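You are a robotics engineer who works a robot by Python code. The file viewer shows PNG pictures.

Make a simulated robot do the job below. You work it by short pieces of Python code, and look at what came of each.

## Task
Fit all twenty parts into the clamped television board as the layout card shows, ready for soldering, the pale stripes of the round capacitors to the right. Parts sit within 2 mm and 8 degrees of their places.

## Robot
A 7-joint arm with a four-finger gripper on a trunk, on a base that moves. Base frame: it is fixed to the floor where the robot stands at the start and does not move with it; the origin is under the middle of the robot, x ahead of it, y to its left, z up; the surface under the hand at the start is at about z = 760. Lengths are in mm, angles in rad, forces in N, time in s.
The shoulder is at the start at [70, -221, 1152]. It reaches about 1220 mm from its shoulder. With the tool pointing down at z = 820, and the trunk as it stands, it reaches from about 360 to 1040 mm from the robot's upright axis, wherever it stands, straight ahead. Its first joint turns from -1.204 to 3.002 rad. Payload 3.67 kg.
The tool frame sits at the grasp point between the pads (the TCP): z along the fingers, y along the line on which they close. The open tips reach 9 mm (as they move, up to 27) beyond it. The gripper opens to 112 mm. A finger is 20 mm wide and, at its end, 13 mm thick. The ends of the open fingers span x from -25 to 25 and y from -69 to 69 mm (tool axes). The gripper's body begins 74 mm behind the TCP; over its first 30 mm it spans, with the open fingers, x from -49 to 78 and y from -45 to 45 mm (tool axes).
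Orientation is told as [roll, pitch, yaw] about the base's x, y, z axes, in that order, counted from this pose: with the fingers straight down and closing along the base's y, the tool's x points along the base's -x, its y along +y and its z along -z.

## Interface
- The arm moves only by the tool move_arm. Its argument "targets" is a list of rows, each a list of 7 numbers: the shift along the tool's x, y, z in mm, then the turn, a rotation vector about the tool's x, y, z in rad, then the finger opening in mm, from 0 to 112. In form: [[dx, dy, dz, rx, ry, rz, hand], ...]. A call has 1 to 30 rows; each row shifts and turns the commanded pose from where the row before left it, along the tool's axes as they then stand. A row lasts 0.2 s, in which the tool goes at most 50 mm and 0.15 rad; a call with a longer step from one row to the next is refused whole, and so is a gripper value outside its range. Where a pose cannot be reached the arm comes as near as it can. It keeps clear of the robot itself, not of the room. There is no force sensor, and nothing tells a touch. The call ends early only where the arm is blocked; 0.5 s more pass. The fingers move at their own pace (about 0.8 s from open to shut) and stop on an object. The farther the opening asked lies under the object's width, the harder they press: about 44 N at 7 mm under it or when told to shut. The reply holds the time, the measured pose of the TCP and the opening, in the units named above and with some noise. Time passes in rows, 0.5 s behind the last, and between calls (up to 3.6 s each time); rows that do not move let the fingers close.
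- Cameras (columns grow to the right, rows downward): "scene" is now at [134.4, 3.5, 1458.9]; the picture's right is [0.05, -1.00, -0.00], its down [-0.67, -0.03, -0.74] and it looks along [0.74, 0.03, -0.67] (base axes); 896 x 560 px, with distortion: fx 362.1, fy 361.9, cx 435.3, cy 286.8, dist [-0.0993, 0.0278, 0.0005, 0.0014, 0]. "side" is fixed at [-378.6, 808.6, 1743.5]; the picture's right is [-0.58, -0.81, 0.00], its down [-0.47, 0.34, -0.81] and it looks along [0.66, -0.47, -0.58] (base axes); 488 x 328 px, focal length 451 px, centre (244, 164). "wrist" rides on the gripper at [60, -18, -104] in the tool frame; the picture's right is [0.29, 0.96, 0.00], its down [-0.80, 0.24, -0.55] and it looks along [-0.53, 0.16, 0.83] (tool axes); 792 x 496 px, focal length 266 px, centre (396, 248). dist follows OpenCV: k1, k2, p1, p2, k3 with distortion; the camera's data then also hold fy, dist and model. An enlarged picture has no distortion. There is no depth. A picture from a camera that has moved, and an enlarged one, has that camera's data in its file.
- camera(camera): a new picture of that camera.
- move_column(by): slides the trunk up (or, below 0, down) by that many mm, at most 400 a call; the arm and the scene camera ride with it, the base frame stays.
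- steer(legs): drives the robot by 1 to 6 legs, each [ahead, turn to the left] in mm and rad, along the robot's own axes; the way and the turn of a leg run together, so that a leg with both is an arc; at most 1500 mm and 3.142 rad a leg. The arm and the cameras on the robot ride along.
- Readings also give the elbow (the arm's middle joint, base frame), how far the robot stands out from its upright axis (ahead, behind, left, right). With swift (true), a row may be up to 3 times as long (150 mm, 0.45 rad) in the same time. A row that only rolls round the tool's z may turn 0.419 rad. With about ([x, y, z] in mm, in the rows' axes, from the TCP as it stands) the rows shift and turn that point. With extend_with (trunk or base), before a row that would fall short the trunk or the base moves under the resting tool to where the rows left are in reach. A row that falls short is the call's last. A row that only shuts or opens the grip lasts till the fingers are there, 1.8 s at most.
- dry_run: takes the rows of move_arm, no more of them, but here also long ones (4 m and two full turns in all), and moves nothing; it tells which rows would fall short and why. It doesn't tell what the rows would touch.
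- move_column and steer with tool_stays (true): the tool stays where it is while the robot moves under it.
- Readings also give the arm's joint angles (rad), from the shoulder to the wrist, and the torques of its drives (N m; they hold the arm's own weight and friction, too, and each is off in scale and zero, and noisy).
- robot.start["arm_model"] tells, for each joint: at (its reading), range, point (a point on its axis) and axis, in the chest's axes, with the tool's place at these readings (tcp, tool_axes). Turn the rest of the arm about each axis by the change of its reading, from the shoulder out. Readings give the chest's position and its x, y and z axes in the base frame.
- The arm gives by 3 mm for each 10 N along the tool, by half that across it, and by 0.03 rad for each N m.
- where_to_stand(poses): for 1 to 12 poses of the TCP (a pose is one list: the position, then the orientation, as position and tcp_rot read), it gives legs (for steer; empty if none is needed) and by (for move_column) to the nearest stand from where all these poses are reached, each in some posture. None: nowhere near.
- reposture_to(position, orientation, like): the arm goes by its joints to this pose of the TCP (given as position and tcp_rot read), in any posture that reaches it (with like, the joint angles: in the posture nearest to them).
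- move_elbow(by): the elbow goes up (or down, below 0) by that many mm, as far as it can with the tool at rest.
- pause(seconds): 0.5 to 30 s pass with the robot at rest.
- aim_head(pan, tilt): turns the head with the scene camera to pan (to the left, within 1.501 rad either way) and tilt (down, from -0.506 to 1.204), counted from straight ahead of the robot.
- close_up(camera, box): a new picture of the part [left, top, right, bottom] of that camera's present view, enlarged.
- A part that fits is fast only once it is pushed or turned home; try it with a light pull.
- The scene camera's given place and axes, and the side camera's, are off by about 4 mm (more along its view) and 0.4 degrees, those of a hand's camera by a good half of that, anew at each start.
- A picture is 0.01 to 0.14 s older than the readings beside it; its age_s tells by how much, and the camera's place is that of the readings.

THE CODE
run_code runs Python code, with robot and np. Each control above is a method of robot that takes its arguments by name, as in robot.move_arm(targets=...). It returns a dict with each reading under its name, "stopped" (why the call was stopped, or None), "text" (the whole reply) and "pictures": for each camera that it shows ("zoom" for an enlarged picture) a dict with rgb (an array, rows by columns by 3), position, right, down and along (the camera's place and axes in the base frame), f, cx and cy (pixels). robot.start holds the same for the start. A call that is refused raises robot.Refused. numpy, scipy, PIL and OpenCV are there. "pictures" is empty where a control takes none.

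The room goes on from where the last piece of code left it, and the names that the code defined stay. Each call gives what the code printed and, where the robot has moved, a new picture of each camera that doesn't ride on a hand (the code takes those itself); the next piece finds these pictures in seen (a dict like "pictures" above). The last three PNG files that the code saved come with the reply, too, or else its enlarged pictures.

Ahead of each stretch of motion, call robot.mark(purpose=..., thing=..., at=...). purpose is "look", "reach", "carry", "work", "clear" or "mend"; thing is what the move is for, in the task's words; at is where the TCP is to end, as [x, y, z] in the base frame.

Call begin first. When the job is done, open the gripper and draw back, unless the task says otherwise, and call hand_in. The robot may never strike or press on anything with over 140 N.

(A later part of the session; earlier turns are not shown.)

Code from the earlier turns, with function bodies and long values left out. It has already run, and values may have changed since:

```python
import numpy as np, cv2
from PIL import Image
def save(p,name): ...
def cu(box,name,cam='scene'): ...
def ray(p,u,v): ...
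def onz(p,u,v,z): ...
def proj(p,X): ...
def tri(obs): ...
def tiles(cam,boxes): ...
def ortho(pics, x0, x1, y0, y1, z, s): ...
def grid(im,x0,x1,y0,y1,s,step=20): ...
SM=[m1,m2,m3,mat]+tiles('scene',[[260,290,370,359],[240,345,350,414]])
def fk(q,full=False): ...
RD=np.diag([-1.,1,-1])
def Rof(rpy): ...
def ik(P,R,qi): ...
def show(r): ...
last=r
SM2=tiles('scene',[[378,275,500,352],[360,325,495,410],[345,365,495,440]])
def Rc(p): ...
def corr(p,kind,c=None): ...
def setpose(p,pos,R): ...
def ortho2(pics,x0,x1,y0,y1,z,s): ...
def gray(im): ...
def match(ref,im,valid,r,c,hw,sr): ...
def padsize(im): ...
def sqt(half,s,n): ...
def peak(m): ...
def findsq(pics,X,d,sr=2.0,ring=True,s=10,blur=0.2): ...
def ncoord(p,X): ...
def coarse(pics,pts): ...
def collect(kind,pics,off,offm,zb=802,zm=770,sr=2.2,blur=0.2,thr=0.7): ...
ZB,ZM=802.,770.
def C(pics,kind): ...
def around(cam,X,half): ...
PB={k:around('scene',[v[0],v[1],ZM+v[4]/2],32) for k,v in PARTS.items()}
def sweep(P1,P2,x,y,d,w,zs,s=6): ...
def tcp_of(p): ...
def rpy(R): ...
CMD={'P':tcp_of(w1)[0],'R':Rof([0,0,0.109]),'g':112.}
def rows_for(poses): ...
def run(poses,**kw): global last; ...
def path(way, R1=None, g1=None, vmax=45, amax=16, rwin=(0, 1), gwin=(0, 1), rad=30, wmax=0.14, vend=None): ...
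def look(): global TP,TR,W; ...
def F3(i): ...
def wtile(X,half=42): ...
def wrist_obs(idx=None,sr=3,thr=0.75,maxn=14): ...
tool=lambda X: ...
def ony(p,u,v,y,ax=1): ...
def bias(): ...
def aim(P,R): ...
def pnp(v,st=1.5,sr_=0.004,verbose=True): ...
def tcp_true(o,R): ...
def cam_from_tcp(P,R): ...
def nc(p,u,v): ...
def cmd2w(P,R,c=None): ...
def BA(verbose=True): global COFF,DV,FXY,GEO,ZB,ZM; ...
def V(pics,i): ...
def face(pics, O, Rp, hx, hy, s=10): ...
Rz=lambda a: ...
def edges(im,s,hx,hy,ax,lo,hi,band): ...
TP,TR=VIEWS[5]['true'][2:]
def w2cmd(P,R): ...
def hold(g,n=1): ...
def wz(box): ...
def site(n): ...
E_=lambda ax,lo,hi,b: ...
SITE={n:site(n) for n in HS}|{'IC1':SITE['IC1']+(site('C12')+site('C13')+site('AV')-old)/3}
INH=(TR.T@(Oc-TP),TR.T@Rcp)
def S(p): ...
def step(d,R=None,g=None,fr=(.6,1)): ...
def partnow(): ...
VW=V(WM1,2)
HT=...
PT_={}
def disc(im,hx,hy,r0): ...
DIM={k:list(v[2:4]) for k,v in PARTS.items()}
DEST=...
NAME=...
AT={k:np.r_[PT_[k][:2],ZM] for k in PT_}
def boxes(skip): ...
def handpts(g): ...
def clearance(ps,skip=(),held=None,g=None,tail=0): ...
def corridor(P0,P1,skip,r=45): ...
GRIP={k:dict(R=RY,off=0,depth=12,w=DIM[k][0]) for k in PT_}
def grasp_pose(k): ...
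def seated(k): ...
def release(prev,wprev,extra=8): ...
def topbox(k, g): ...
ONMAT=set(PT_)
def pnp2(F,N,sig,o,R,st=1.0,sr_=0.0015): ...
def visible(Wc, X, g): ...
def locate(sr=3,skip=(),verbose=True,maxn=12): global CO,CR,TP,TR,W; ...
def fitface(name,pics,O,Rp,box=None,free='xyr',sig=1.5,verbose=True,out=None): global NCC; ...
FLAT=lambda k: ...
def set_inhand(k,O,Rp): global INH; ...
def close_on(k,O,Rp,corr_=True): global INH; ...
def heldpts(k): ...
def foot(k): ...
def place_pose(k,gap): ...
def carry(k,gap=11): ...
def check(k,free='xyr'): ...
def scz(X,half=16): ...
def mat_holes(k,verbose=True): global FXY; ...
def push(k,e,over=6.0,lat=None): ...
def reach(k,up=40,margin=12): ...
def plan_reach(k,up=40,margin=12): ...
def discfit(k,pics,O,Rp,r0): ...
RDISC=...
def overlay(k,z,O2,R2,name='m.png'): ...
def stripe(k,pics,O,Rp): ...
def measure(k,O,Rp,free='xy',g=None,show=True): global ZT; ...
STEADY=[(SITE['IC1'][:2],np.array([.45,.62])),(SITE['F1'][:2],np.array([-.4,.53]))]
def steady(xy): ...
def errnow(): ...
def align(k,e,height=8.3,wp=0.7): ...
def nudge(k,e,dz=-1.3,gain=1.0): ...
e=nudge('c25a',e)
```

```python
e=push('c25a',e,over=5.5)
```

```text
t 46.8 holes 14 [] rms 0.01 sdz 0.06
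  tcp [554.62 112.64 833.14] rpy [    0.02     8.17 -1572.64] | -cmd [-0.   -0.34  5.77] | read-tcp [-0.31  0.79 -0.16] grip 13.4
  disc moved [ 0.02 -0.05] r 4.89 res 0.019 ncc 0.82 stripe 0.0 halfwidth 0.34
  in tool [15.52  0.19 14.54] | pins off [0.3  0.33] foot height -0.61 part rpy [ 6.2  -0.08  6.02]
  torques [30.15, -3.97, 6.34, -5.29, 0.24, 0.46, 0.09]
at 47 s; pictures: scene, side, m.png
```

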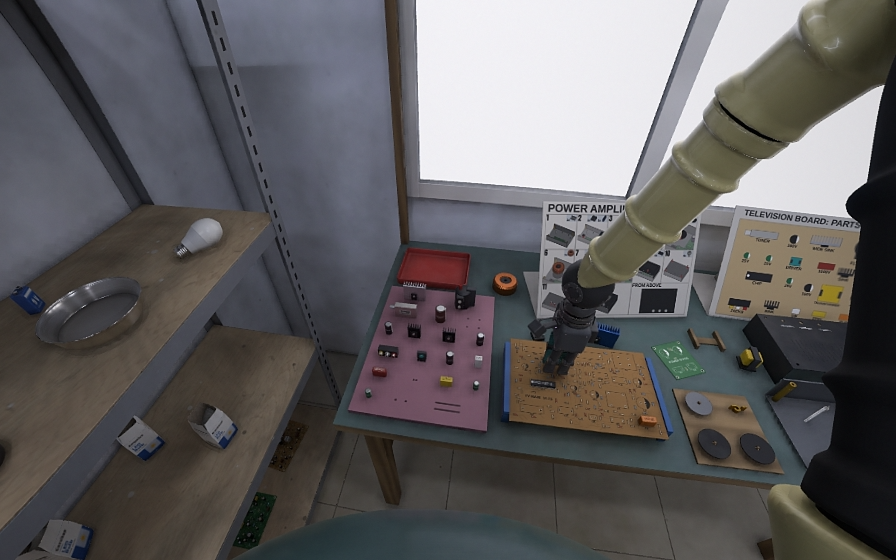

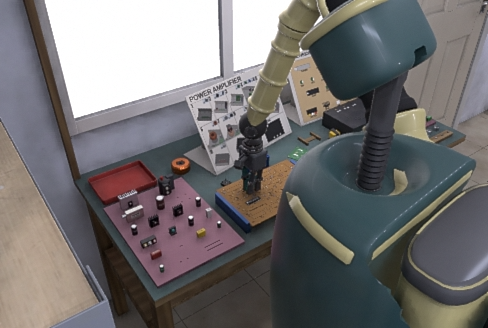

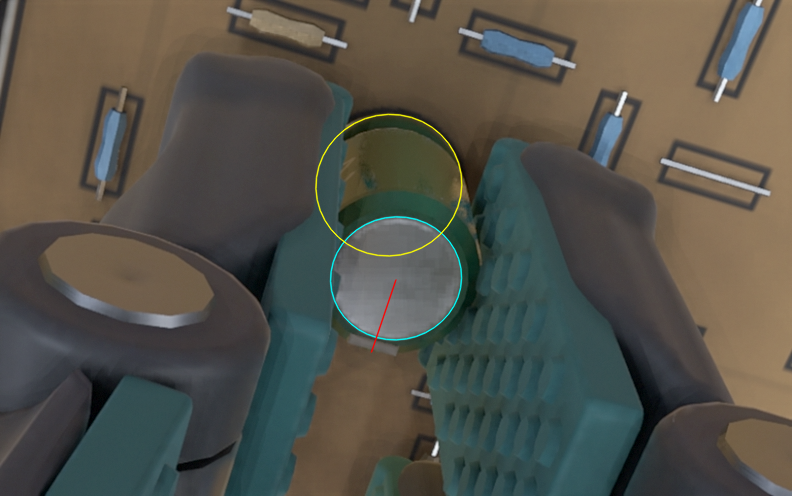

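```python
def align(k,e,height=8.6):
    yaw_=rpy(partnow()[1]@RD)[2]+0.0005
    d=np.r_[-e[:2],min(height-(e[2]+4),-1.5)]; R=CMD['R']
    if abs(yaw_)>0.012 or abs(yaw_)*DIM[k][1]/2>0.12:
        R=Rz(-yaw_)@R; lever=foot(k)-TP; d=d-(Rz(-yaw_)@lever-lever)
    P=CMD['P'].copy(); run([(P+d*[1,1,.45],R,CMD['g']),(P+d,R,CMD['g'])]); locate(); return check(k)
def fit_in(k,e,over=5.5,tol=0.45):
    if np.abs(e[:2]).max()>0.3: e=align(k,e)
    if np.abs(e[:2]).max()>tol: e=nudge(k,e)
    assert np.abs(e[:2]).max()<tol+.15,'not aligned'
    return push(k,e,over=over)
def cycle(k,prev,up=40):
    if prev: release(prev,last['grip_width']); seated(prev)
    O,Rp=reach(k,up); Image.open('m.png').save('m0.png')
    assert NCC>0.6 and np.linalg.norm(O-PT_[k])<1.5,'part not where expected'
    close_on(k,O,Rp); assert abs(last['grip_width']-GRIP[k]['w'])<2.5,'grip'
    carry(k); e=check(k); mat_holes(k); Image.open('m.png').save('m1.png')
    return fit_in(k,e)
e=cycle('c25b','c25a')
```

```text
reach 10 rows; clearance {'mat': 7.6, 'board': 9.3, 'chip': 11.5, 'clampL': 15.5}
t 50.2 holes 4 ['c275:0.79', 'r5w:0.99', 'c160b:0.99', 'c160c:0.99'] rms 0.05 sdz 0.20
  tcp [498.13 262.03 806.45] rpy [    2.29     1.51 -1574.07] | -cmd [-1.61  0.49  0.95] | read-tcp [-0.24  0.95  0.77] grip 24.6
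  disc moved [-0.03 -0.13] r 4.81 res 0.032 ncc 0.93 stripe 0.0 halfwidth 0.35
  in tool [15.86  1.51 14.98] joints [2.354, -0.084, 0.262, 2.204, -0.689, -0.199, 2.606]
t 50.9 holes 4 ['c275:0.78', 'r5w:0.99', 'c160b:0.99', 'c160c:0.99'] rms 0.05 sdz 0.20
  tcp [499.58 262.08 805.77] rpy [    1.98     1.73 -1573.83] | -cmd [-1.75  0.54  0.27] | read-tcp [-0.39  0.37  0.38] grip 13.3
  disc moved [ 0.27 -0.02] r 4.87 res 0.02 ncc 0.84 stripe -0.01 halfwidth 0.33
  in tool [15.78  0.19 14.3 ] yaw 0.0
carry 11 rows; clearance {'mat': 9.8, 'clampL': 15.5, 'board': 18.4, 'chip': 30.5}
t 53.6 holes 16 [] rms 0.01 sdz 0.05
  tcp [511.96  56.55 844.31] rpy [    1.39     2.64 -1574.33] | -cmd [-0.61 -0.13  0.14] | read-tcp [-0.56  0.33  0.41] grip 13.3
  disc moved [ 0.04 -0.02] r 4.83 res 0.036 ncc 0.84 stripe 0.005 halfwidth 0.34
  in tool [15.76  0.23 14.3 ] | pins off [-0.22 -0.72] foot height 10.76 part rpy [ 0.92 -1.39 -0.5 ]
  mat holes vs assumed [[-0.23, -0.11], [-0.18, -0.04]] scene shift [0.21 0.4 ]
t 54.1 holes 16 [] rms 0.01 sdz 0.05
  tcp [512.15  57.93 842.7 ] rpy [    1.06     2.27 -1573.99] | -cmd [-0.65  0.53  0.7 ] | read-tcp [-0.57 -0.51  0.33] grip 13.3
  disc moved [-0.01 -0.  ] r 4.84 res 0.031 ncc 0.85 stripe 0.005 halfwidth 0.34
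  in tool [15.76  0.22 14.3 ] | pins off [-0.06  0.64] foot height 9.15 part rpy [ 0.55 -1.06 -0.16]
t 54.6 holes 16 [] rms 0.01 sdz 0.05
  tcp [512.38  57.4  841.36] rpy [    0.87     2.66 -1574.28] | -cmd [-0.48  0.64  0.66] | read-tcp [-0.    0.22  0.36] grip 13.3
  disc moved [ 0. -0.] r 4.84 res 0.03 ncc 0.85 stripe 0.005 halfwidth 0.34
  in tool [15.76  0.23 14.3 ] | pins off [0.17 0.12] foot height 7.82 part rpy [ 0.93 -0.87 -0.45]
t 55.6 holes 13 [] rms 0.01 sdz 0.07
  tcp [512.44  57.31 833.35] rpy [    5.26     7.67 -1574.71] | -cmd [-0.34  0.62  5.97] | read-tcp [-0.97 -0.46  0.12] grip 13.3
  disc moved [-0.03 -0.02] r 4.85 res 0.025 ncc 0.85 stripe 0.005 halfwidth 0.34
  in tool [15.74  0.2  14.3 ] | pins off [0.39 0.21] foot height -0.11 part rpy [ 5.93 -5.28 -0.92]
  torques [26.56, -4.42, 2.25, -4.1, 0.06, -0.8, -0.05]
at 56 s; pictures: scene, side, m0.png, m1.png, m.png
```

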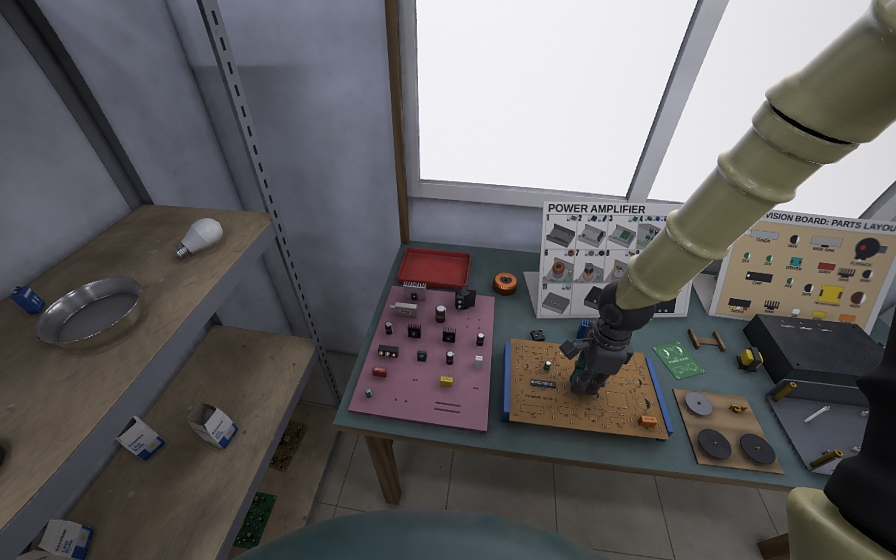

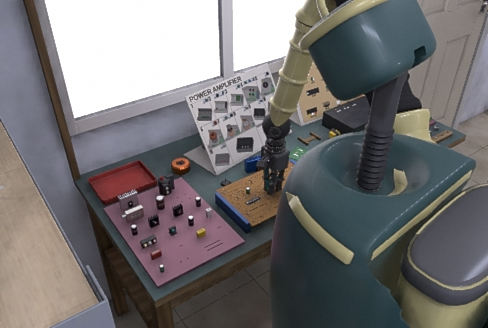

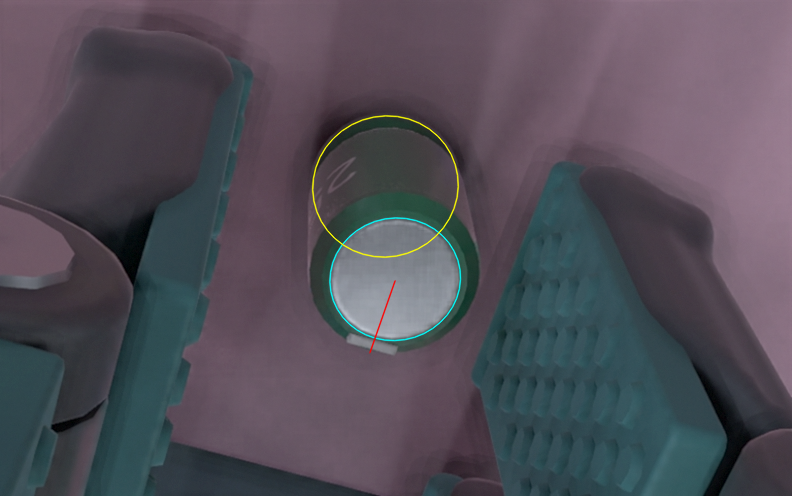

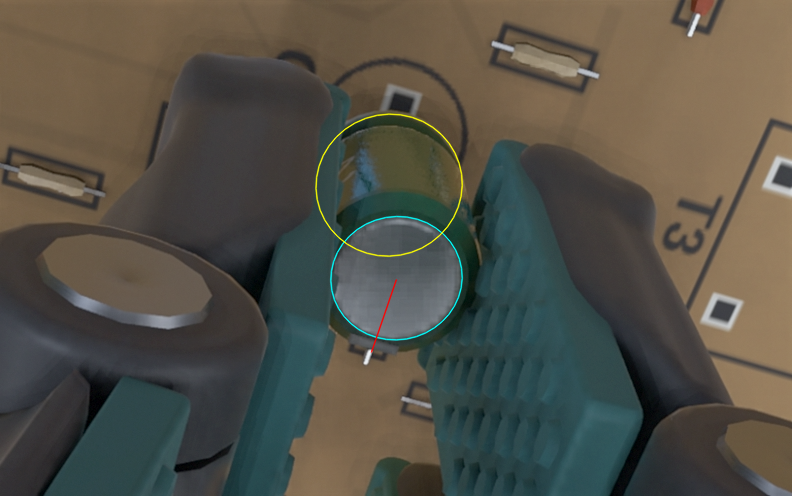

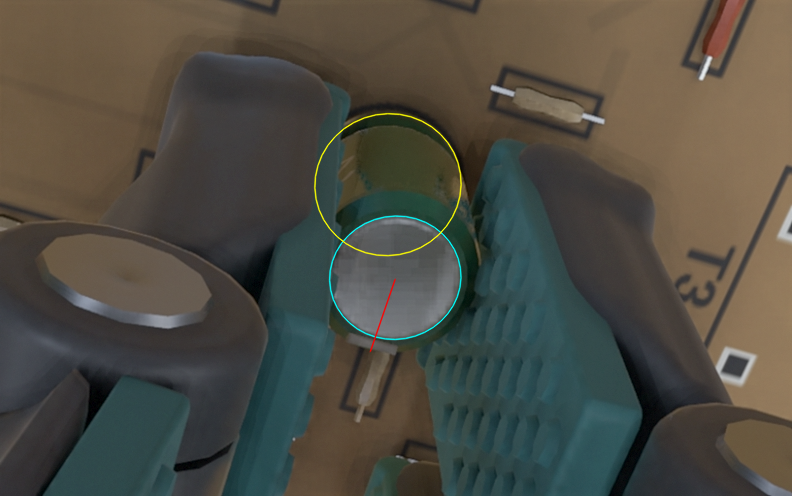

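```python
def align(k,e,height=8.6,gain=0.72):
    yaw_=rpy(partnow()[1]@RD)[2]+0.0005
    d=np.r_[-e[:2]*gain,min(height-(e[2]+4),-1.5)]; R=CMD['R']
    if abs(yaw_)>0.012 or abs(yaw_)*DIM[k][1]/2>0.12:
        R=Rz(-yaw_)@R; lever=foot(k)-TP; d=d-(Rz(-yaw_)@lever-lever)
    P=CMD['P'].copy(); run([(P+d*[1,1,.45],R,CMD['g']),(P+d,R,CMD['g'])]); locate(); return check(k)
BIAS=np.array([-0.3,0.3,0.5]); BIASM=np.array([-0.4,0.8,1.0])
e=cycle('c25c','c25b')
```

```text
reach 16 rows; clearance {'mat': 7.5, 'board': 9.7, 'c1600': 23.1, 'chip': 30.9}
t 60.0 holes 2 ['c160a:0.95'] rms 0.02 sdz 0.25
  tcp [444.47 487.37 805.78] rpy [   -0.65    -2.1  -1573.36] | -cmd [-0.67  0.63  0.33] | read-tcp [0.23 1.19 0.3 ] grip 24.6
  disc moved [-0.22 -0.49] r 4.77 res 0.024 ncc 0.79 stripe -0.01 halfwidth 0.34
  in tool [15.21  0.03 14.29] joints [2.318, -0.305, 0.6, 2.011, -0.721, -0.384, 2.991]
t 60.6 holes 0 ['c1600:0.97', 'c160a:0.94'] rms 0.04 sdz 0.36
  tcp [445.5  487.25 805.1 ] rpy [   -0.21    -1.21 -1574.53] | -cmd [ 0.36  0.51 -0.35] | read-tcp [-0.15  0.59  0.18] grip 13.1
  disc moved [0.01 0.27] r 4.85 res 0.035 ncc 0.72 stripe 0.0 halfwidth 0.32
  in tool [15.59 -0.07 13.63] yaw 0.0
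carry 14 rows; clearance {'c25a': 0.1, 'mat': 9.8, 'board': 17.6, 'chip': 19.7}
Traceback (most recent call last):
  File "code60", line 9, in <module>
    e=cycle('c25c','c25b')
  File "code59", line 18, in cycle
    carry(k); e=check(k); mat_holes(k); Image.open('m.png').save('m1.png')
    ~~~~~^^^
  File "code49", line 34, in carry
    assert min(cl.values())>2.5
           ^^^^^^^^^^^^^^^^^^^^
AssertionError
at 61 s; pictures: scene, side, m0.png, m.png
```

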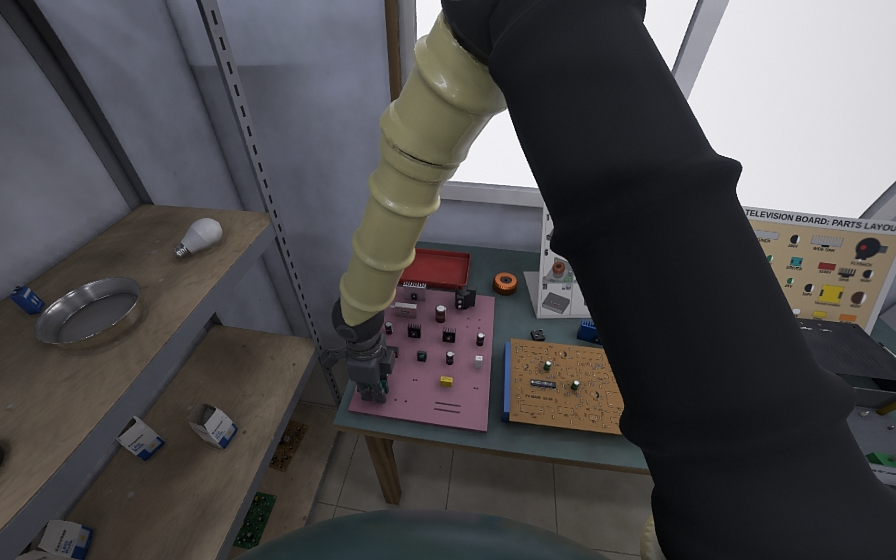

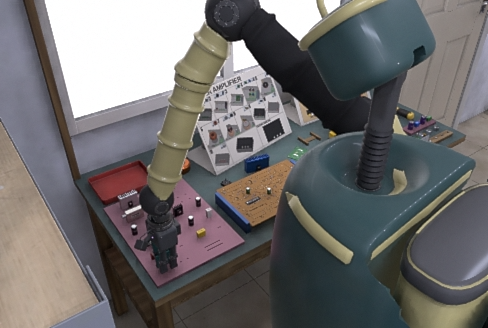

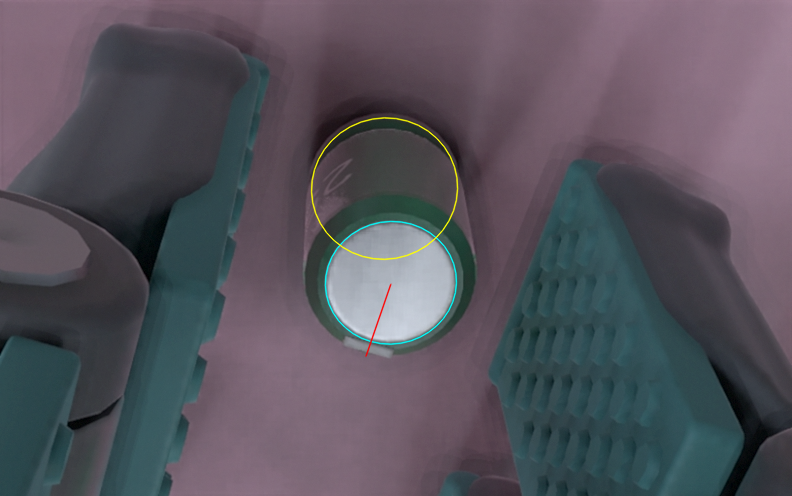

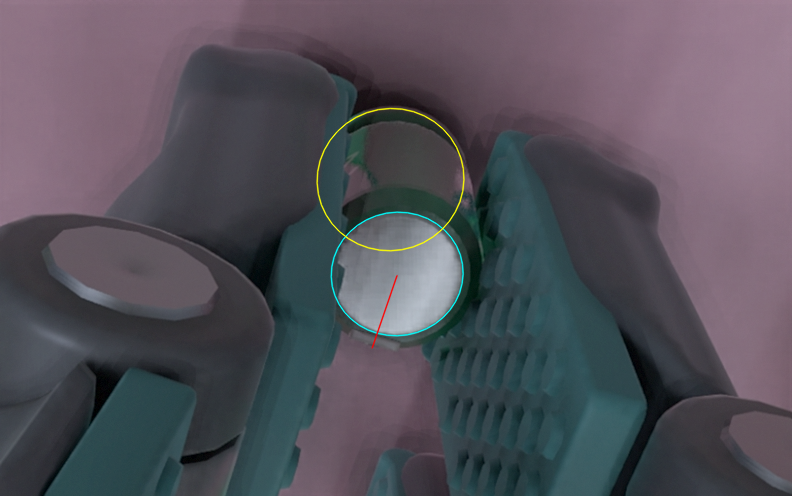

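```python
save(W,'w.png')
# mat corners and edges from the first views, as extra marks
for nm,X in [('FL',[404.5,537.5,ZM])]:
    ims=[face(p,np.array(X),np.eye(3),12,12,16)[0] for p in (V(SM,0),V(SM2,1),[wz([250,0,420,106])],[W])]
    Image.fromarray(np.hstack(ims)).save('f1.png')
print(proj(W,[[404.5,537.5,ZM],[404.5,480,ZM],[500,537.5,ZM]]))
```

```text
[[339.62  80.23]
 [321.58 198.51]
 [532.6  146.22]]
at 61 s; pictures: w.png, f1.png
```

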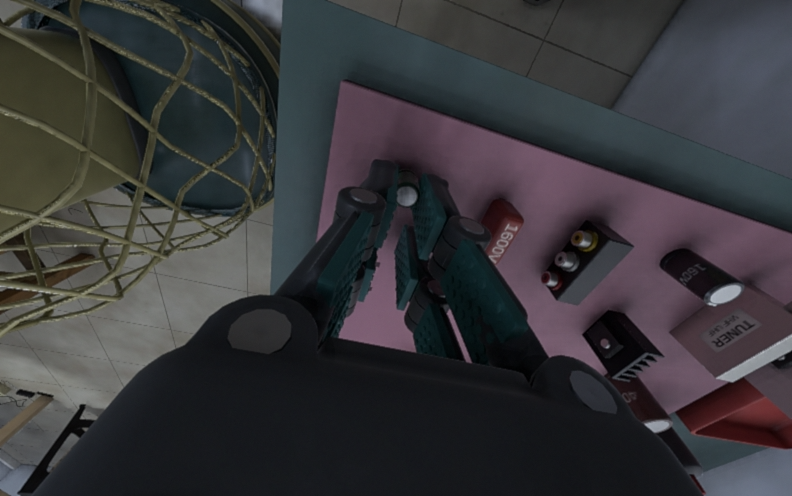

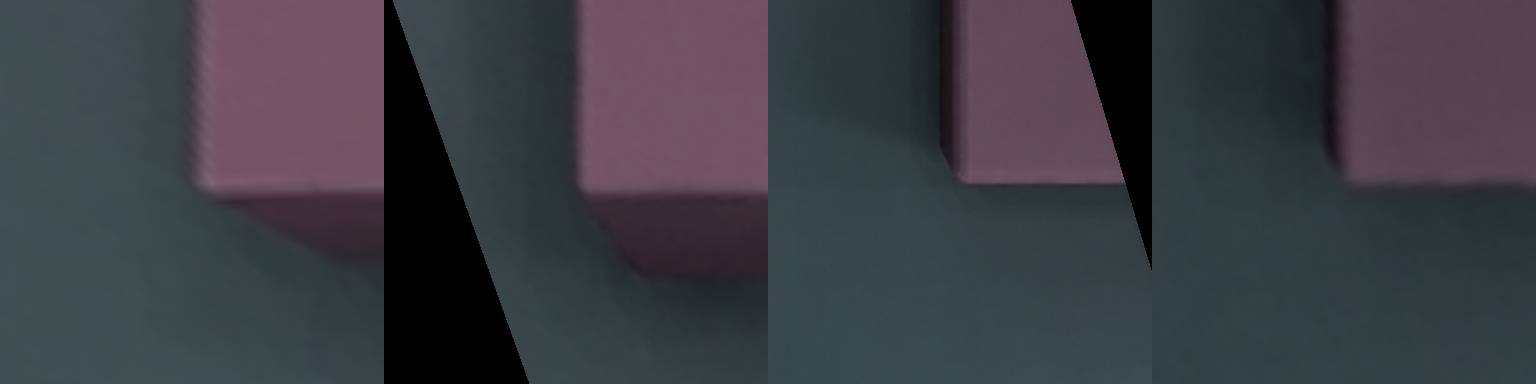

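```python
F=[np.array([404.65,537.5,ZM])];N=[ncoord(W,np.array([405.06,537.7,ZM]))]
for k in('c1600','c160a'):
    t=setpose(wtile(PT_[k],42),CO,CR); O2,_=fitface(k,[t],PT_[k],np.eye(3),free='xy',verbose=False); F.append(PT_[k]);N.append(ncoord(W,O2))
o,R,rms,sd=pnp2(np.array(F),np.array(N),np.full(3,.12),CO,CR); P_,R_=tcp_true(o,R); print(P_,rms,sd[:3])
zin=(P_[2]-PT_['c25c'][2])*.6+14.6*.4; print('top in tool z',zin)
def setz(zin):
    global INH
    c=TR.T@(CO-TP); p=c+(INH[0]-c)*(zin-c[2])/(INH[0][2]-c[2]); INH=(p,INH[1]); print('in tool',p)
setz(zin)
def clearance(ps,skip=(),held=None,g=None):
    B=boxes(skip); names=list(B); A=np.array(list(B.values())); worst={}; rnd=np.array([n in RDISC for n in names])
    cx,cy,rr=(A[:,0]+A[:,1])/2,(A[:,2]+A[:,3])/2,(A[:,1]-A[:,0])/2+.4
    seq=[(CMD['P'],CMD['R'],CMD['g'])]+list(ps)
    for (p0,r0,g0),(p1,r1,g1) in zip(seq[:-1],seq[1:]):
        for t in(.33,.66,1):
            P,R=cmd2w(p0+(p1-p0)*t,r1 if t>.5 else r0); H=handpts(g if g is not None else max(g0,g1)); nh=len(H)
            if held is not None: H=np.vstack([H,held])
            X=H@R.T+P
            dl=np.hypot(np.maximum(0,np.maximum(A[:,0]-X[:,:1],X[:,:1]-A[:,1])),np.maximum(0,np.maximum(A[:,2]-X[:,1:2],X[:,1:2]-A[:,3])))
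            dl=np.where(rnd,np.maximum(0,np.hypot(X[:,:1]-cx,X[:,1:2]-cy)-rr),dl)
            d=np.hypot(dl,np.maximum(0,X[:,2:]-A[:,4]))
            if held is not None: d[nh:,[names.index('board'),names.index('mat')]]=99
            for n_,m in zip(names,d.min(0)): worst[n_]=min(worst.get(n_,99),m)
    return {k:round(float(v),1) for k,v in sorted(worst.items(),key=lambda kv:kv[1])[:4]}
def carry(k,gap=11,minc=2.3):
    Pt,Rt=place_pose(k,gap); P1,R1=w2cmd(Pt,Rt); P1=P1-BIAS; P=CMD['P']; low=INH[0][2]+HT[k]+7
    zt=max(corridor(P,P1,(k,))+low+14,P[2]+42,P1[2]+30)
    ps=path([np.r_[P[:2],zt],np.r_[P1[:2],zt],P1],R1,rad=26,rwin=(.15,.8),amax=12)
    cl=clearance(ps,skip=(k,),held=heldpts(k),g=last['grip_width']); print('carry',len(ps),'rows; clearance',cl)
    assert min(cl.values())>minc
    robot.mark(purpose='carry',thing=NAME[k],at=(Pt-[0,0,gap]).tolist())
    run(ps); locate()
carry('c25c',gap=13); e=check('c25c'); mat_holes('c25c'); save(W,'w.png')
```

```text
[445.29 487.19 805.34] 0.1105663467516387 [0.2  0.21 0.22]
top in tool z 14.171440792004558
in tool [15.38  0.02 14.17]
carry 14 rows; clearance {'c25a': 2.4, 'mat': 9.8, 'board': 20.2, 'chip': 21.4}
t 63.8 holes 12 [] rms 0.03 sdz 0.04
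  tcp [554.35 158.38 845.84] rpy [   -0.15     2.36 -1575.66] | -cmd [-0.41 -1.06 -0.09] | read-tcp [0.47 0.   0.64] grip 13.1
  disc moved [ 0.07 -0.02] r 4.85 res 0.025 ncc 0.67 stripe -0.01 halfwidth 0.33
  in tool [15.36  0.09 14.17] | pins off [-0.03 -1.24] foot height 12.47 part rpy [ 3.57  0.14 -1.13]
  mat holes vs assumed [[-0.22, -0.21], [-0.21, -0.1]] scene shift [-0.26  0.4 ]
at 64 s; pictures: scene, side, m.png, w.png
```

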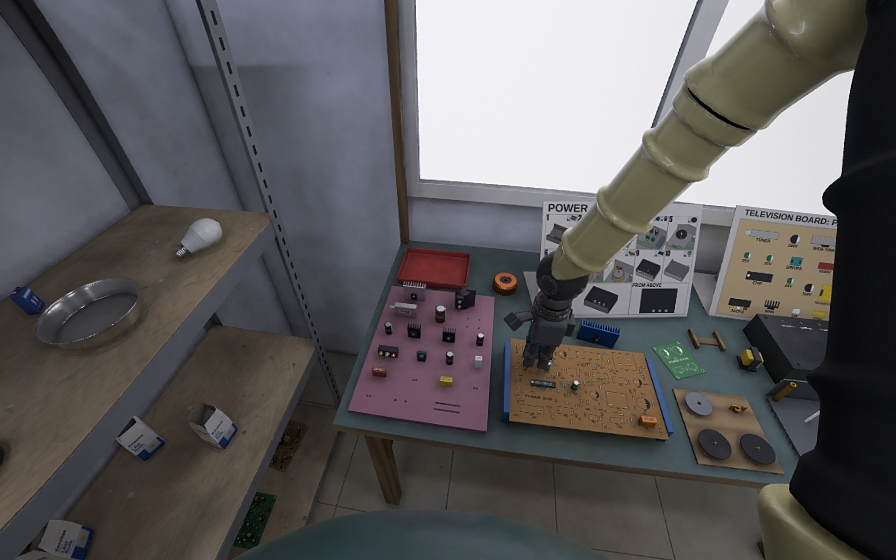

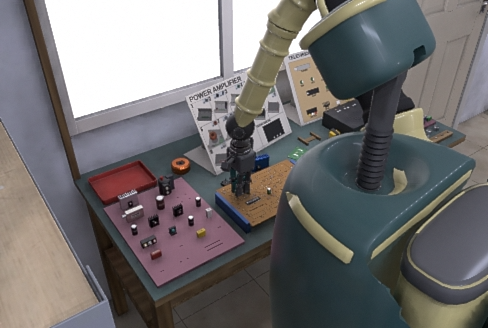

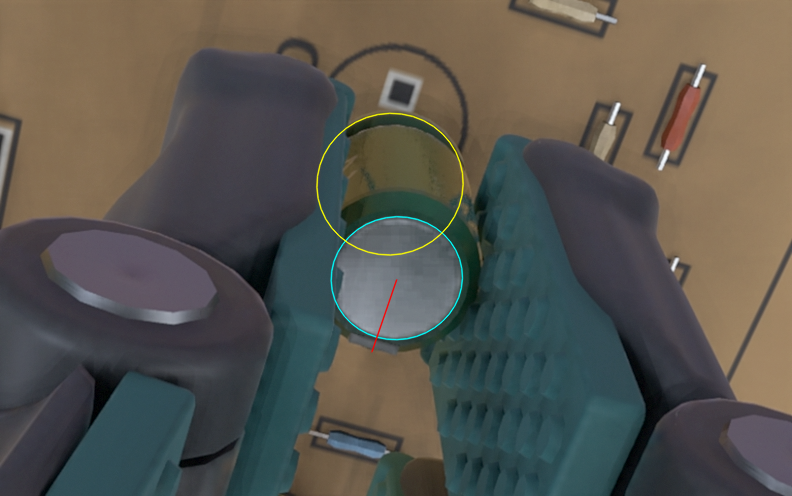

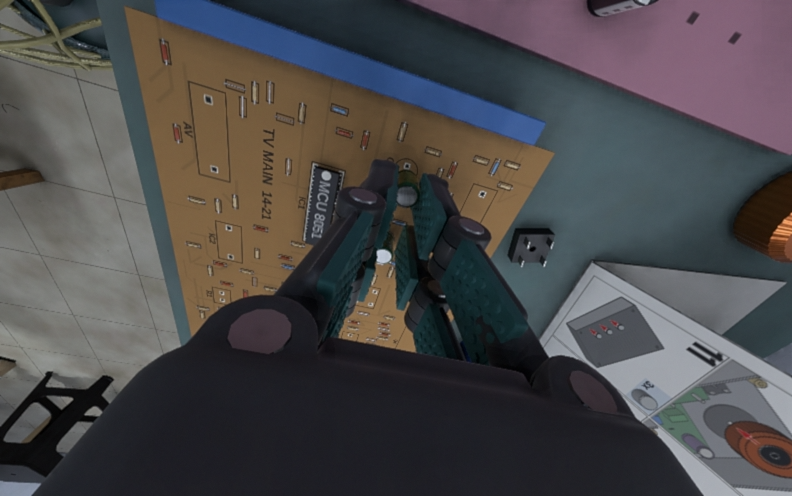

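```python
e=fit_in('c25c',e)
```

```text
t 64.4 holes 10 [] rms 0.02 sdz 0.05
  tcp [554.11 159.98 842.31] rpy [    0.51     3.47 -1575.41] | -cmd [-0.68 -0.34  0.25] | read-tcp [0.34 1.12 0.05] grip 13.1
  disc moved [-0.01  0.01] r 4.86 res 0.022 ncc 0.69 stripe -0.01 halfwidth 0.33
  in tool [15.37  0.08 14.17] | pins off [-0.27  0.42] foot height 8.95 part rpy [ 4.68 -0.52 -0.88]
t 65.4 holes 10 [] rms 0.03 sdz 0.04
  tcp [554.49 159.75 833.03] rpy [    1.56     6.41 -1575.46] | -cmd [-0.44 -0.36  5.42] | read-tcp [-0.25 -0.06 -0.25] grip 13.1
  disc moved [0.04 0.  ] r 4.87 res 0.014 ncc 0.7 stripe -0.01 halfwidth 0.33
  in tool [15.37  0.12 14.17] | pins off [0.19 0.3 ] foot height -0.28 part rpy [ 7.61 -1.58 -0.94]
  torques [27.72, -1.21, 2.11, -8.32, -0.21, -0.24, -0.25]
at 65 s; pictures: scene, side, m.png
```

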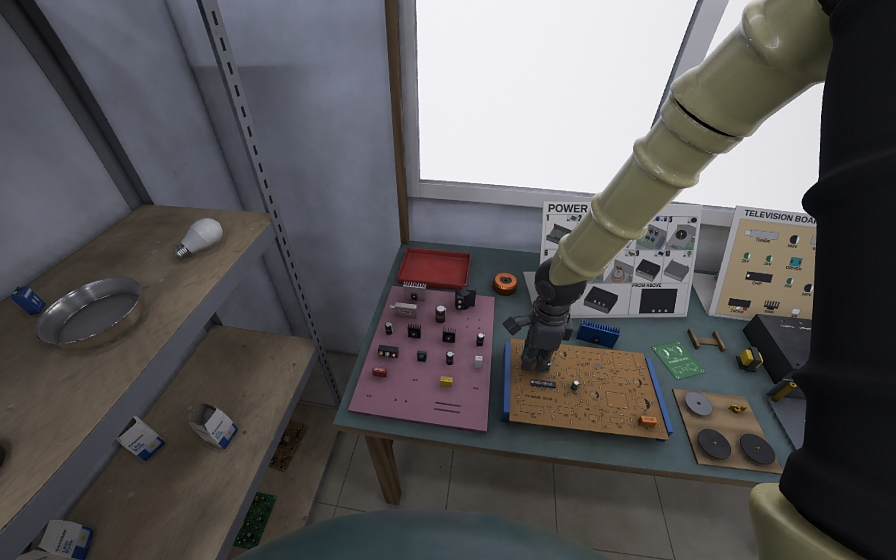

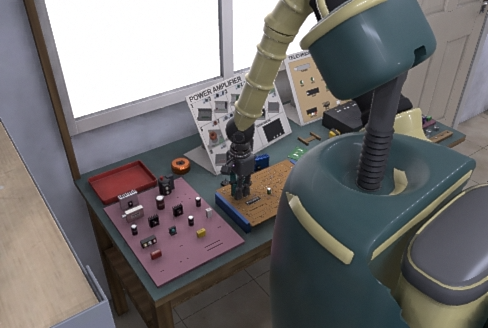

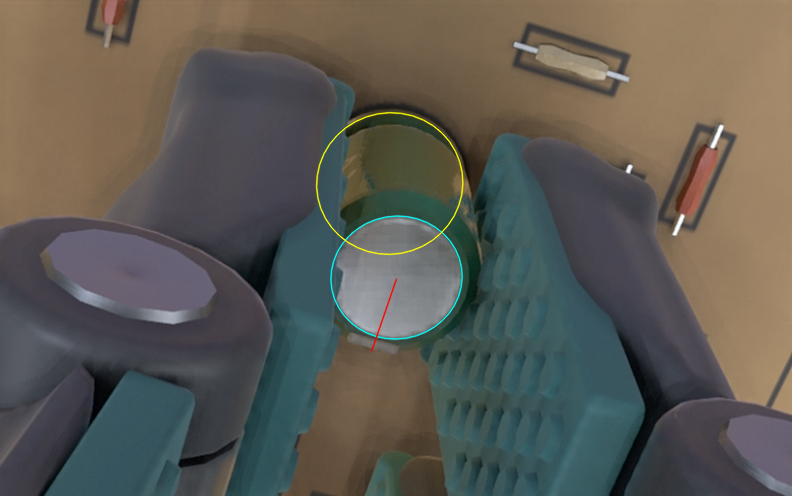

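```python
e=cycle('c275','c25c')
```

```text
reach 10 rows; clearance {'c25a': 5.8, 'mat': 7.9, 'board': 9.5, 'chip': 11.9}
t 68.7 holes 7 [] rms 0.06 sdz 0.19
  tcp [499.96 342.92 806.69] rpy [    2.02     3.31 -1574.87] | -cmd [-0.19  0.68  0.84] | read-tcp [0.22 0.15 0.19] grip 23.6
fit c275 {'x': -0.01, 'y': -0.22, 'r': 0.01} ncc 0.984
  in tool [-0.15 -0.25 14.84] joints [2.342, -0.169, 0.37, 2.121, -0.609, -0.262, 2.653]
t 69.3 holes 5 ['c160c:0.93'] rms 0.05 sdz 0.24
  tcp [500.4  342.75 807.04] rpy [    2.28     1.87 -1575.09] | -cmd [0.25 0.51 1.19] | read-tcp [-0.19 -0.63 -0.15] grip 12.1
fit c275 {'x': 0.09, 'y': 0.0, 'r': -0.09} ncc 0.971
  in tool [ 0.04  0.01 15.19] yaw -2.2
carry 14 rows; clearance {'mat': 10.2, 'fuse': 16.0, 'board': 19.5, 'clampL': 29.1}
t 72.7 holes 22 [] rms 0.01 sdz 0.08
  tcp [448.16  -7.44 846.15] rpy [    1.22     4.51 -1576.19] | -cmd [-0.61 -0.18  0.82] | read-tcp [-0.26  0.2   0.68] grip 12.1
fit c275 {'x': -0.02, 'y': -0.03, 'r': -0.02} ncc 0.958
  in tool [ 0.02 -0.   15.19] | pins off [-0.28 -0.4 ] foot height 11.32 part rpy [ 2.65 -1.23 -4.9 ]
  mat holes vs assumed [[-0.39, -0.11], [-0.38, -0.08]] scene shift [0.52 0.17]
t 73.5 holes 21 [] rms 0.01 sdz 0.09
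  tcp [448.35  -6.01 842.62] rpy [   -0.08     4.17 -1575.96] | -cmd [-0.62  0.96  0.01] | read-tcp [-0.35 -0.05 -0.27] grip 12.1
fit c275 {'x': 0.01, 'y': -0.0, 'r': -0.01} ncc 0.964
  in tool [ 0.01  0.   15.19] | pins off [-0.13  1.01] foot height 7.79 part rpy [ 2.3   0.08 -4.66]
t 73.9 holes 21 [] rms 0.01 sdz 0.09
  tcp [448.35  -7.05 841.66] rpy [    0.34     5.35 -1575.55] | -cmd [-0.75  0.93  0.35] | read-tcp [-0.32  0.23 -0.61] grip 12.1
fit c275 {'x': -0.0, 'y': 0.0, 'r': -0.01} ncc 0.964
  in tool [ 0.02 -0.   15.19] | pins off [-0.12  0.02] foot height 6.83 part rpy [ 3.49 -0.34 -4.26]
t 74.9 holes 20 [] rms 0.01 sdz 0.09
  tcp [448.34  -7.24 835.16] rpy [    2.18     4.56 -1574.18] | -cmd [-0.84  0.76  6.18] | read-tcp [-0.07  0.4   0.37] grip 12.1
fit c275 {'x': 0.03, 'y': -0.01, 'r': 0.02} ncc 0.969
  in tool [ 0.01  0.02 15.19] | pins off [-0.04 -0.21] foot height 0.33 part rpy [ 2.69 -2.18 -2.89]
  torques [22.04, -5.96, 0.09, -4.69, -0.11, -0.06, -0.12]
at 75 s; pictures: scene, side, m0.png, m1.png, m.png
```

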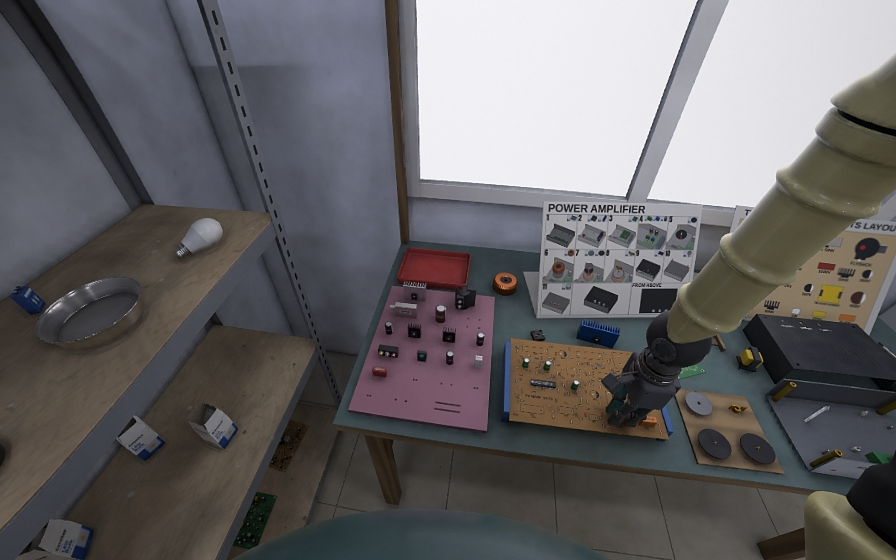

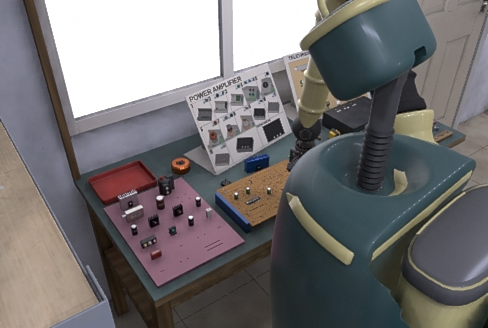

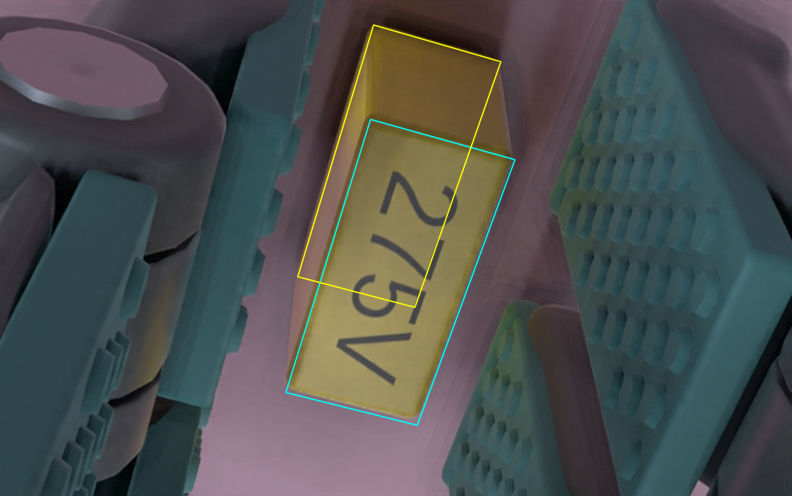

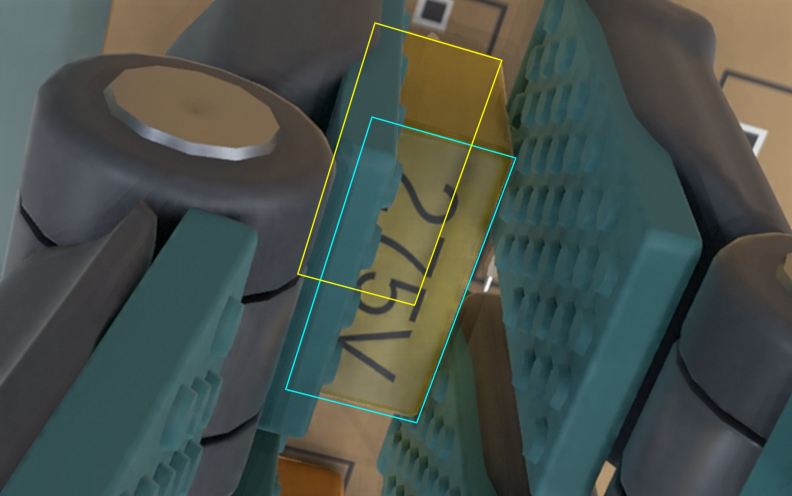

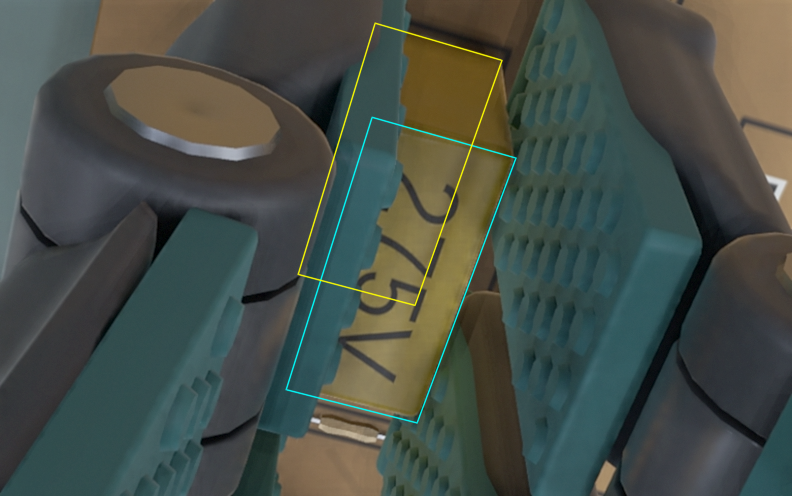

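```python
def align(k,e,height=8.6,settle=(0,0.6)):
    yaw_=rpy(partnow()[1]@RD)[2]+0.0005
    d=np.r_[-(e[:2]+settle),min(height-(e[2]+4),-1.8)]; R=CMD['R']
    if abs(yaw_)>0.012 or abs(yaw_)*DIM[k][1]/2>0.12:
        R=Rz(-yaw_)@R; lever=foot(k)-TP; d=d-(Rz(-yaw_)@lever-lever)
    P=CMD['P'].copy(); run([(P+d*[1,1,.45],R,CMD['g']),(P+d,R,CMD['g'])]); locate(); return check(k)
def fit_in(k,e,over=5.5,tol=0.47,settle=(0,0.6)):
    e=align(k,e,settle=settle)
    if np.abs(e[:2]).max()>tol: e=nudge(k,e)
    assert np.abs(e[:2]).max()<tol+.13,'not aligned'
    return push(k,e,over=over)
BIAS=np.array([-0.5,0.3,0.5])
e=cycle('c1600','c275')
```

```text
reach 17 rows; clearance {'mat': 9.9, 'board': 11.6, 'fuse': 15.5, 'jacks': 17.4}
t 79.7 holes 5 ['c160a:0.92'] rms 0.03 sdz 0.17
  tcp [501.06 493.98 808.68] rpy [   -0.87     2.84 -1573.02] | -cmd [0.91 1.74 0.88] | read-tcp [ 0.06  0.63 -0.25] grip 23.3
fit c1600 {'x': -0.27, 'y': -0.3, 'r': 0.1} ncc 0.972
  in tool [-1.28 -1.56 14.88] joints [2.302, -0.311, 0.536, 1.902, -0.51, -0.422, 2.735]
t 80.5 holes 4 ['c160a:0.93'] rms 0.04 sdz 0.17
  tcp [498.9  493.18 808.51] rpy [   -0.66     2.77 -1572.87] | -cmd [0.23 0.93 0.7 ] | read-tcp [0.49 0.55 0.06] grip 13.2
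fit c1600 {'x': 0.1, 'y': -0.04, 'r': -0.09} ncc 0.958
  in tool [-0.51  0.02 14.7 ] yaw 0.3
carry 17 rows; clearance {'mat': 12.2, 'c25a': 14.7, 'c25c': 16.3, 'board': 21.0}
t 84.4 holes 17 [] rms 0.01 sdz 0.04
  tcp [553.65  12.12 847.92] rpy [   -1.23     5.26 -1575.15] | -cmd [0.64 0.9  1.12] | read-tcp [-0.61  0.17  0.44] grip 13.2
fit c1600 {'x': -0.0, 'y': -0.02, 'r': 0.04} ncc 0.97
  in tool [-0.54  0.02 14.7 ] | pins off [1.08 0.68] foot height 11.62 part rpy [ 2.49  1.23 -3.85]
  mat holes vs assumed [[-0.16, -0.17], [-0.15, -0.21]] scene shift [-0.2   0.46]
t 85.1 holes 17 [] rms 0.02 sdz 0.04
  tcp [552.66  11.14 843.78] rpy [   -0.41     4.81 -1574.18] | -cmd [0.73 1.19 0.  ] | read-tcp [-0.54  0.52 -0.08] grip 13.2
fit c1600 {'x': -0.0, 'y': 0.0, 'r': 0.02} ncc 0.972
  in tool [-0.53  0.01 14.7 ] | pins off [ 0.13 -0.32] foot height 7.48 part rpy [ 2.04  0.41 -2.88]
t 86.1 holes 14 [] rms 0.01 sdz 0.04
  tcp [552.49  11.73 836.42] rpy [    3.59     4.54 -1573.46] | -cmd [0.62 1.62 5.63] | read-tcp [-0.72  0.75  0.17] grip 13.2
fit c1600 {'x': 0.0, 'y': 0.0, 'r': 0.02} ncc 0.973
  in tool [-0.53  0.02 14.7 ] | pins off [0.13 0.25] foot height 0.12 part rpy [ 1.77 -3.59 -2.18]
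  torques [25.36, -7.65, 3.39, -5.05, 0.1, -0.35, -0.14]
at 86 s; pictures: scene, side, m0.png, m1.png, m.png
```

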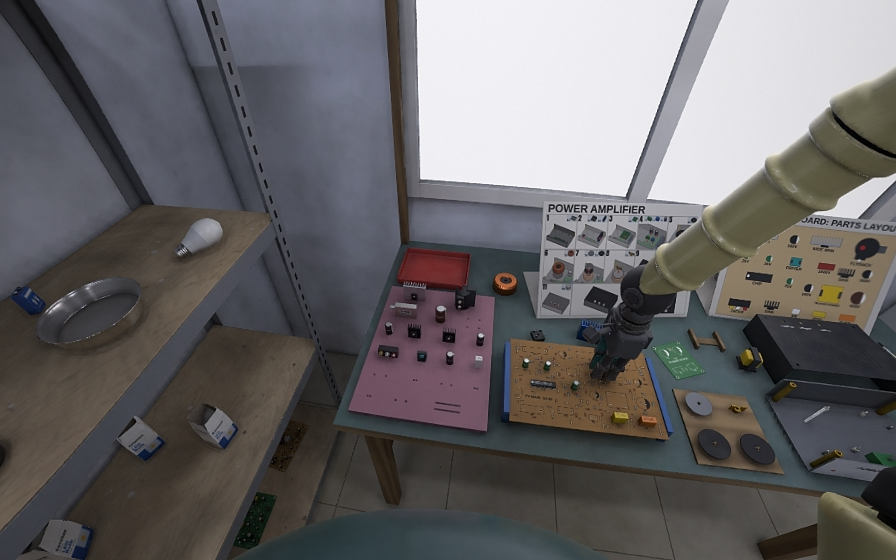

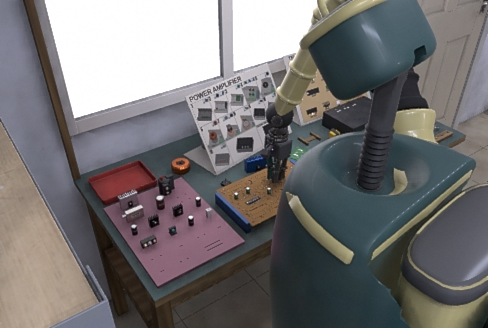

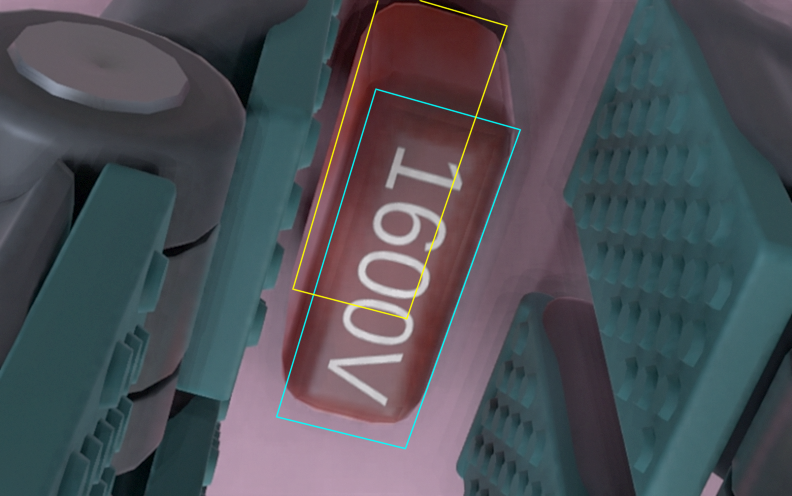

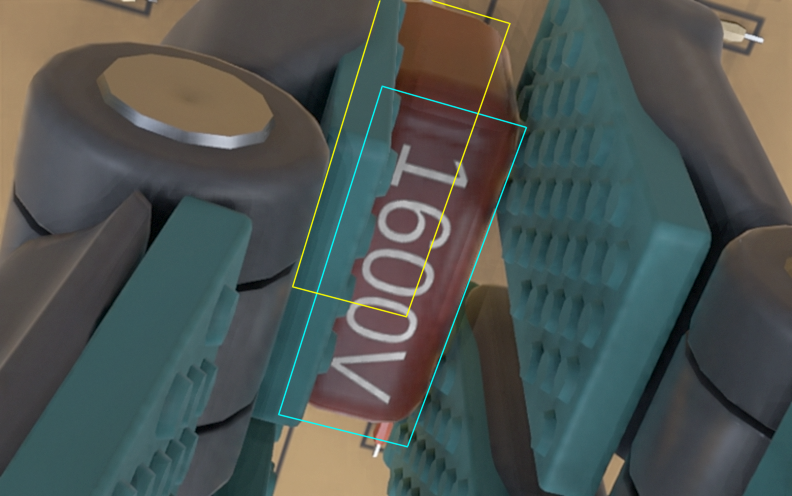

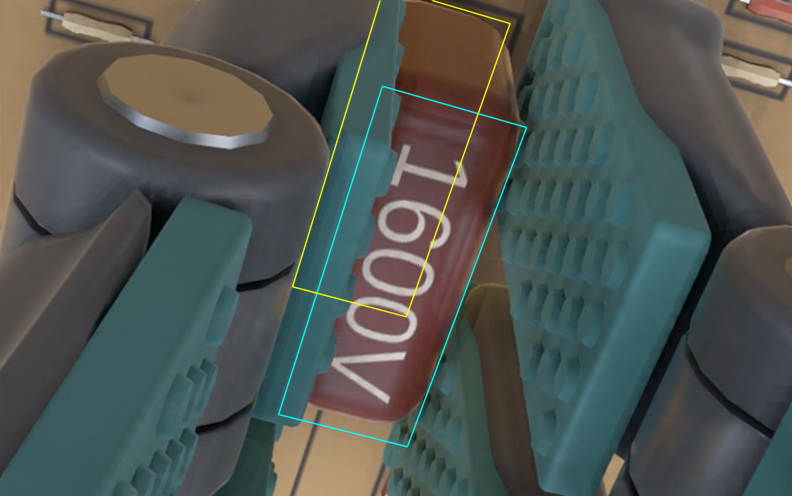

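```python
_measure_tex=measure
EDGE={'jacks':(0,(-10,15)),'driver':(0,(-3,8)),'tuner':(1,(0,6)),'sinkA':(1,None),'sinkB':(1,None),'wsink':(1,None)}
def measure(k,O,Rp,free='xy',g=None,show=True):
    global ZT,NCC
    if k not in EDGE: return _measure_tex(k,O,Rp,free,g,show)
    d,w=DIM[k]; u,v=proj(W,O)[0]; s_=max(1,w/30); ZT=z=wz([u-64*s_,v-45*s_,u+64*s_,v+35*s_]); ax,band=EDGE[k]
    hx,hy=round(d/2+4,1),round(w/2+4,1); im,_=face([z],O,Rp,hx,hy); im=(255*(im/255.)**.6)
    ex=[edges(im,10,hx,hy,0,s*d/2-2,s*d/2+2,band if ax==0 else (-5,w/2-3))-s*d/2 for s in(1,-1)]
    ey=[edges(im,10,hx,hy,1,s*w/2-2,s*w/2+2,band if ax==1 else (-d/2+1.2,d/2-1.2))-s*w/2 for s in(1,-1)]
    print('  edges x',np.round(ex,2),'y',np.round(ey,2)); e_=ex if ax==0 else ey
    NCC=1. if abs(e_[0]-e_[1])<0.7 else 0.
    O2=O+Rp[:,ax]*np.mean(e_)*(NCC>0)
    Image.fromarray(im.astype(np.uint8)).save('face.png')
    if show: overlay(k,z,O2,Rp)
    return O2,Rp
def close_on(k,O,Rp):
    e=TR.T@(O-TP); G=GRIP[k]; d=np.array([0,e[1]-.05,0]) if abs(e[1]-.05)>0.6 else np.zeros(3)
    dz=e[2]-(27-G['depth']); d[2]=dz if abs(dz)>1.6 else 0
    dx=e[0]-G['off']; d[0]=dx if abs(dx)>2 else 0
    if not d.any(): ps=hold(max(G['w']-8,0))
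    else: P=CMD['P']+TR@d; ps=[(P,CMD['R'],CMD['g']),(P,CMD['R'],max(G['w']-8,0))]
    run(ps); locate(skip=(k,))
    O2=O+TR@np.array([0,.03-(TR.T@(O-TP))[1],0])
    O2,R2=measure(k,O2,Rp,free='xyr'); print('  in tool',TR.T@(O2-TP),'yaw',round(rpy(R2@RD)[2]*1000,1))
    set_inhand(k,O2,R2); ONMAT.discard(k); AT.pop(k,None)
release('c1600',last['grip_width']); seated('c1600')
O,Rp=reach('jacks'); save(W,'w.png')
```

```text
reach 22 rows; clearance {'mat': 8.2, 'sinkA': 11.1, 'board': 12.1, 'c160a': 18.4}
t 91.5 holes 5 ['c160a:0.98'] rms 0.04 sdz 0.17
  tcp [574.3  488.25 806.65] rpy [3.58 1.26 1.18] | -cmd [-1.35  1.01  0.5 ] | read-tcp [ 0.37  0.07 -0.19] grip 57.3
  edges x [-0.2  -0.11] y [-0.07 -0.27]
  in tool [14.69 -0.24 14.52] joints [2.065, -0.024, 0.726, 1.761, -1.037, -0.728, 1.424]
at 92 s; pictures: scene, side, face.png, m.png, w.png
```

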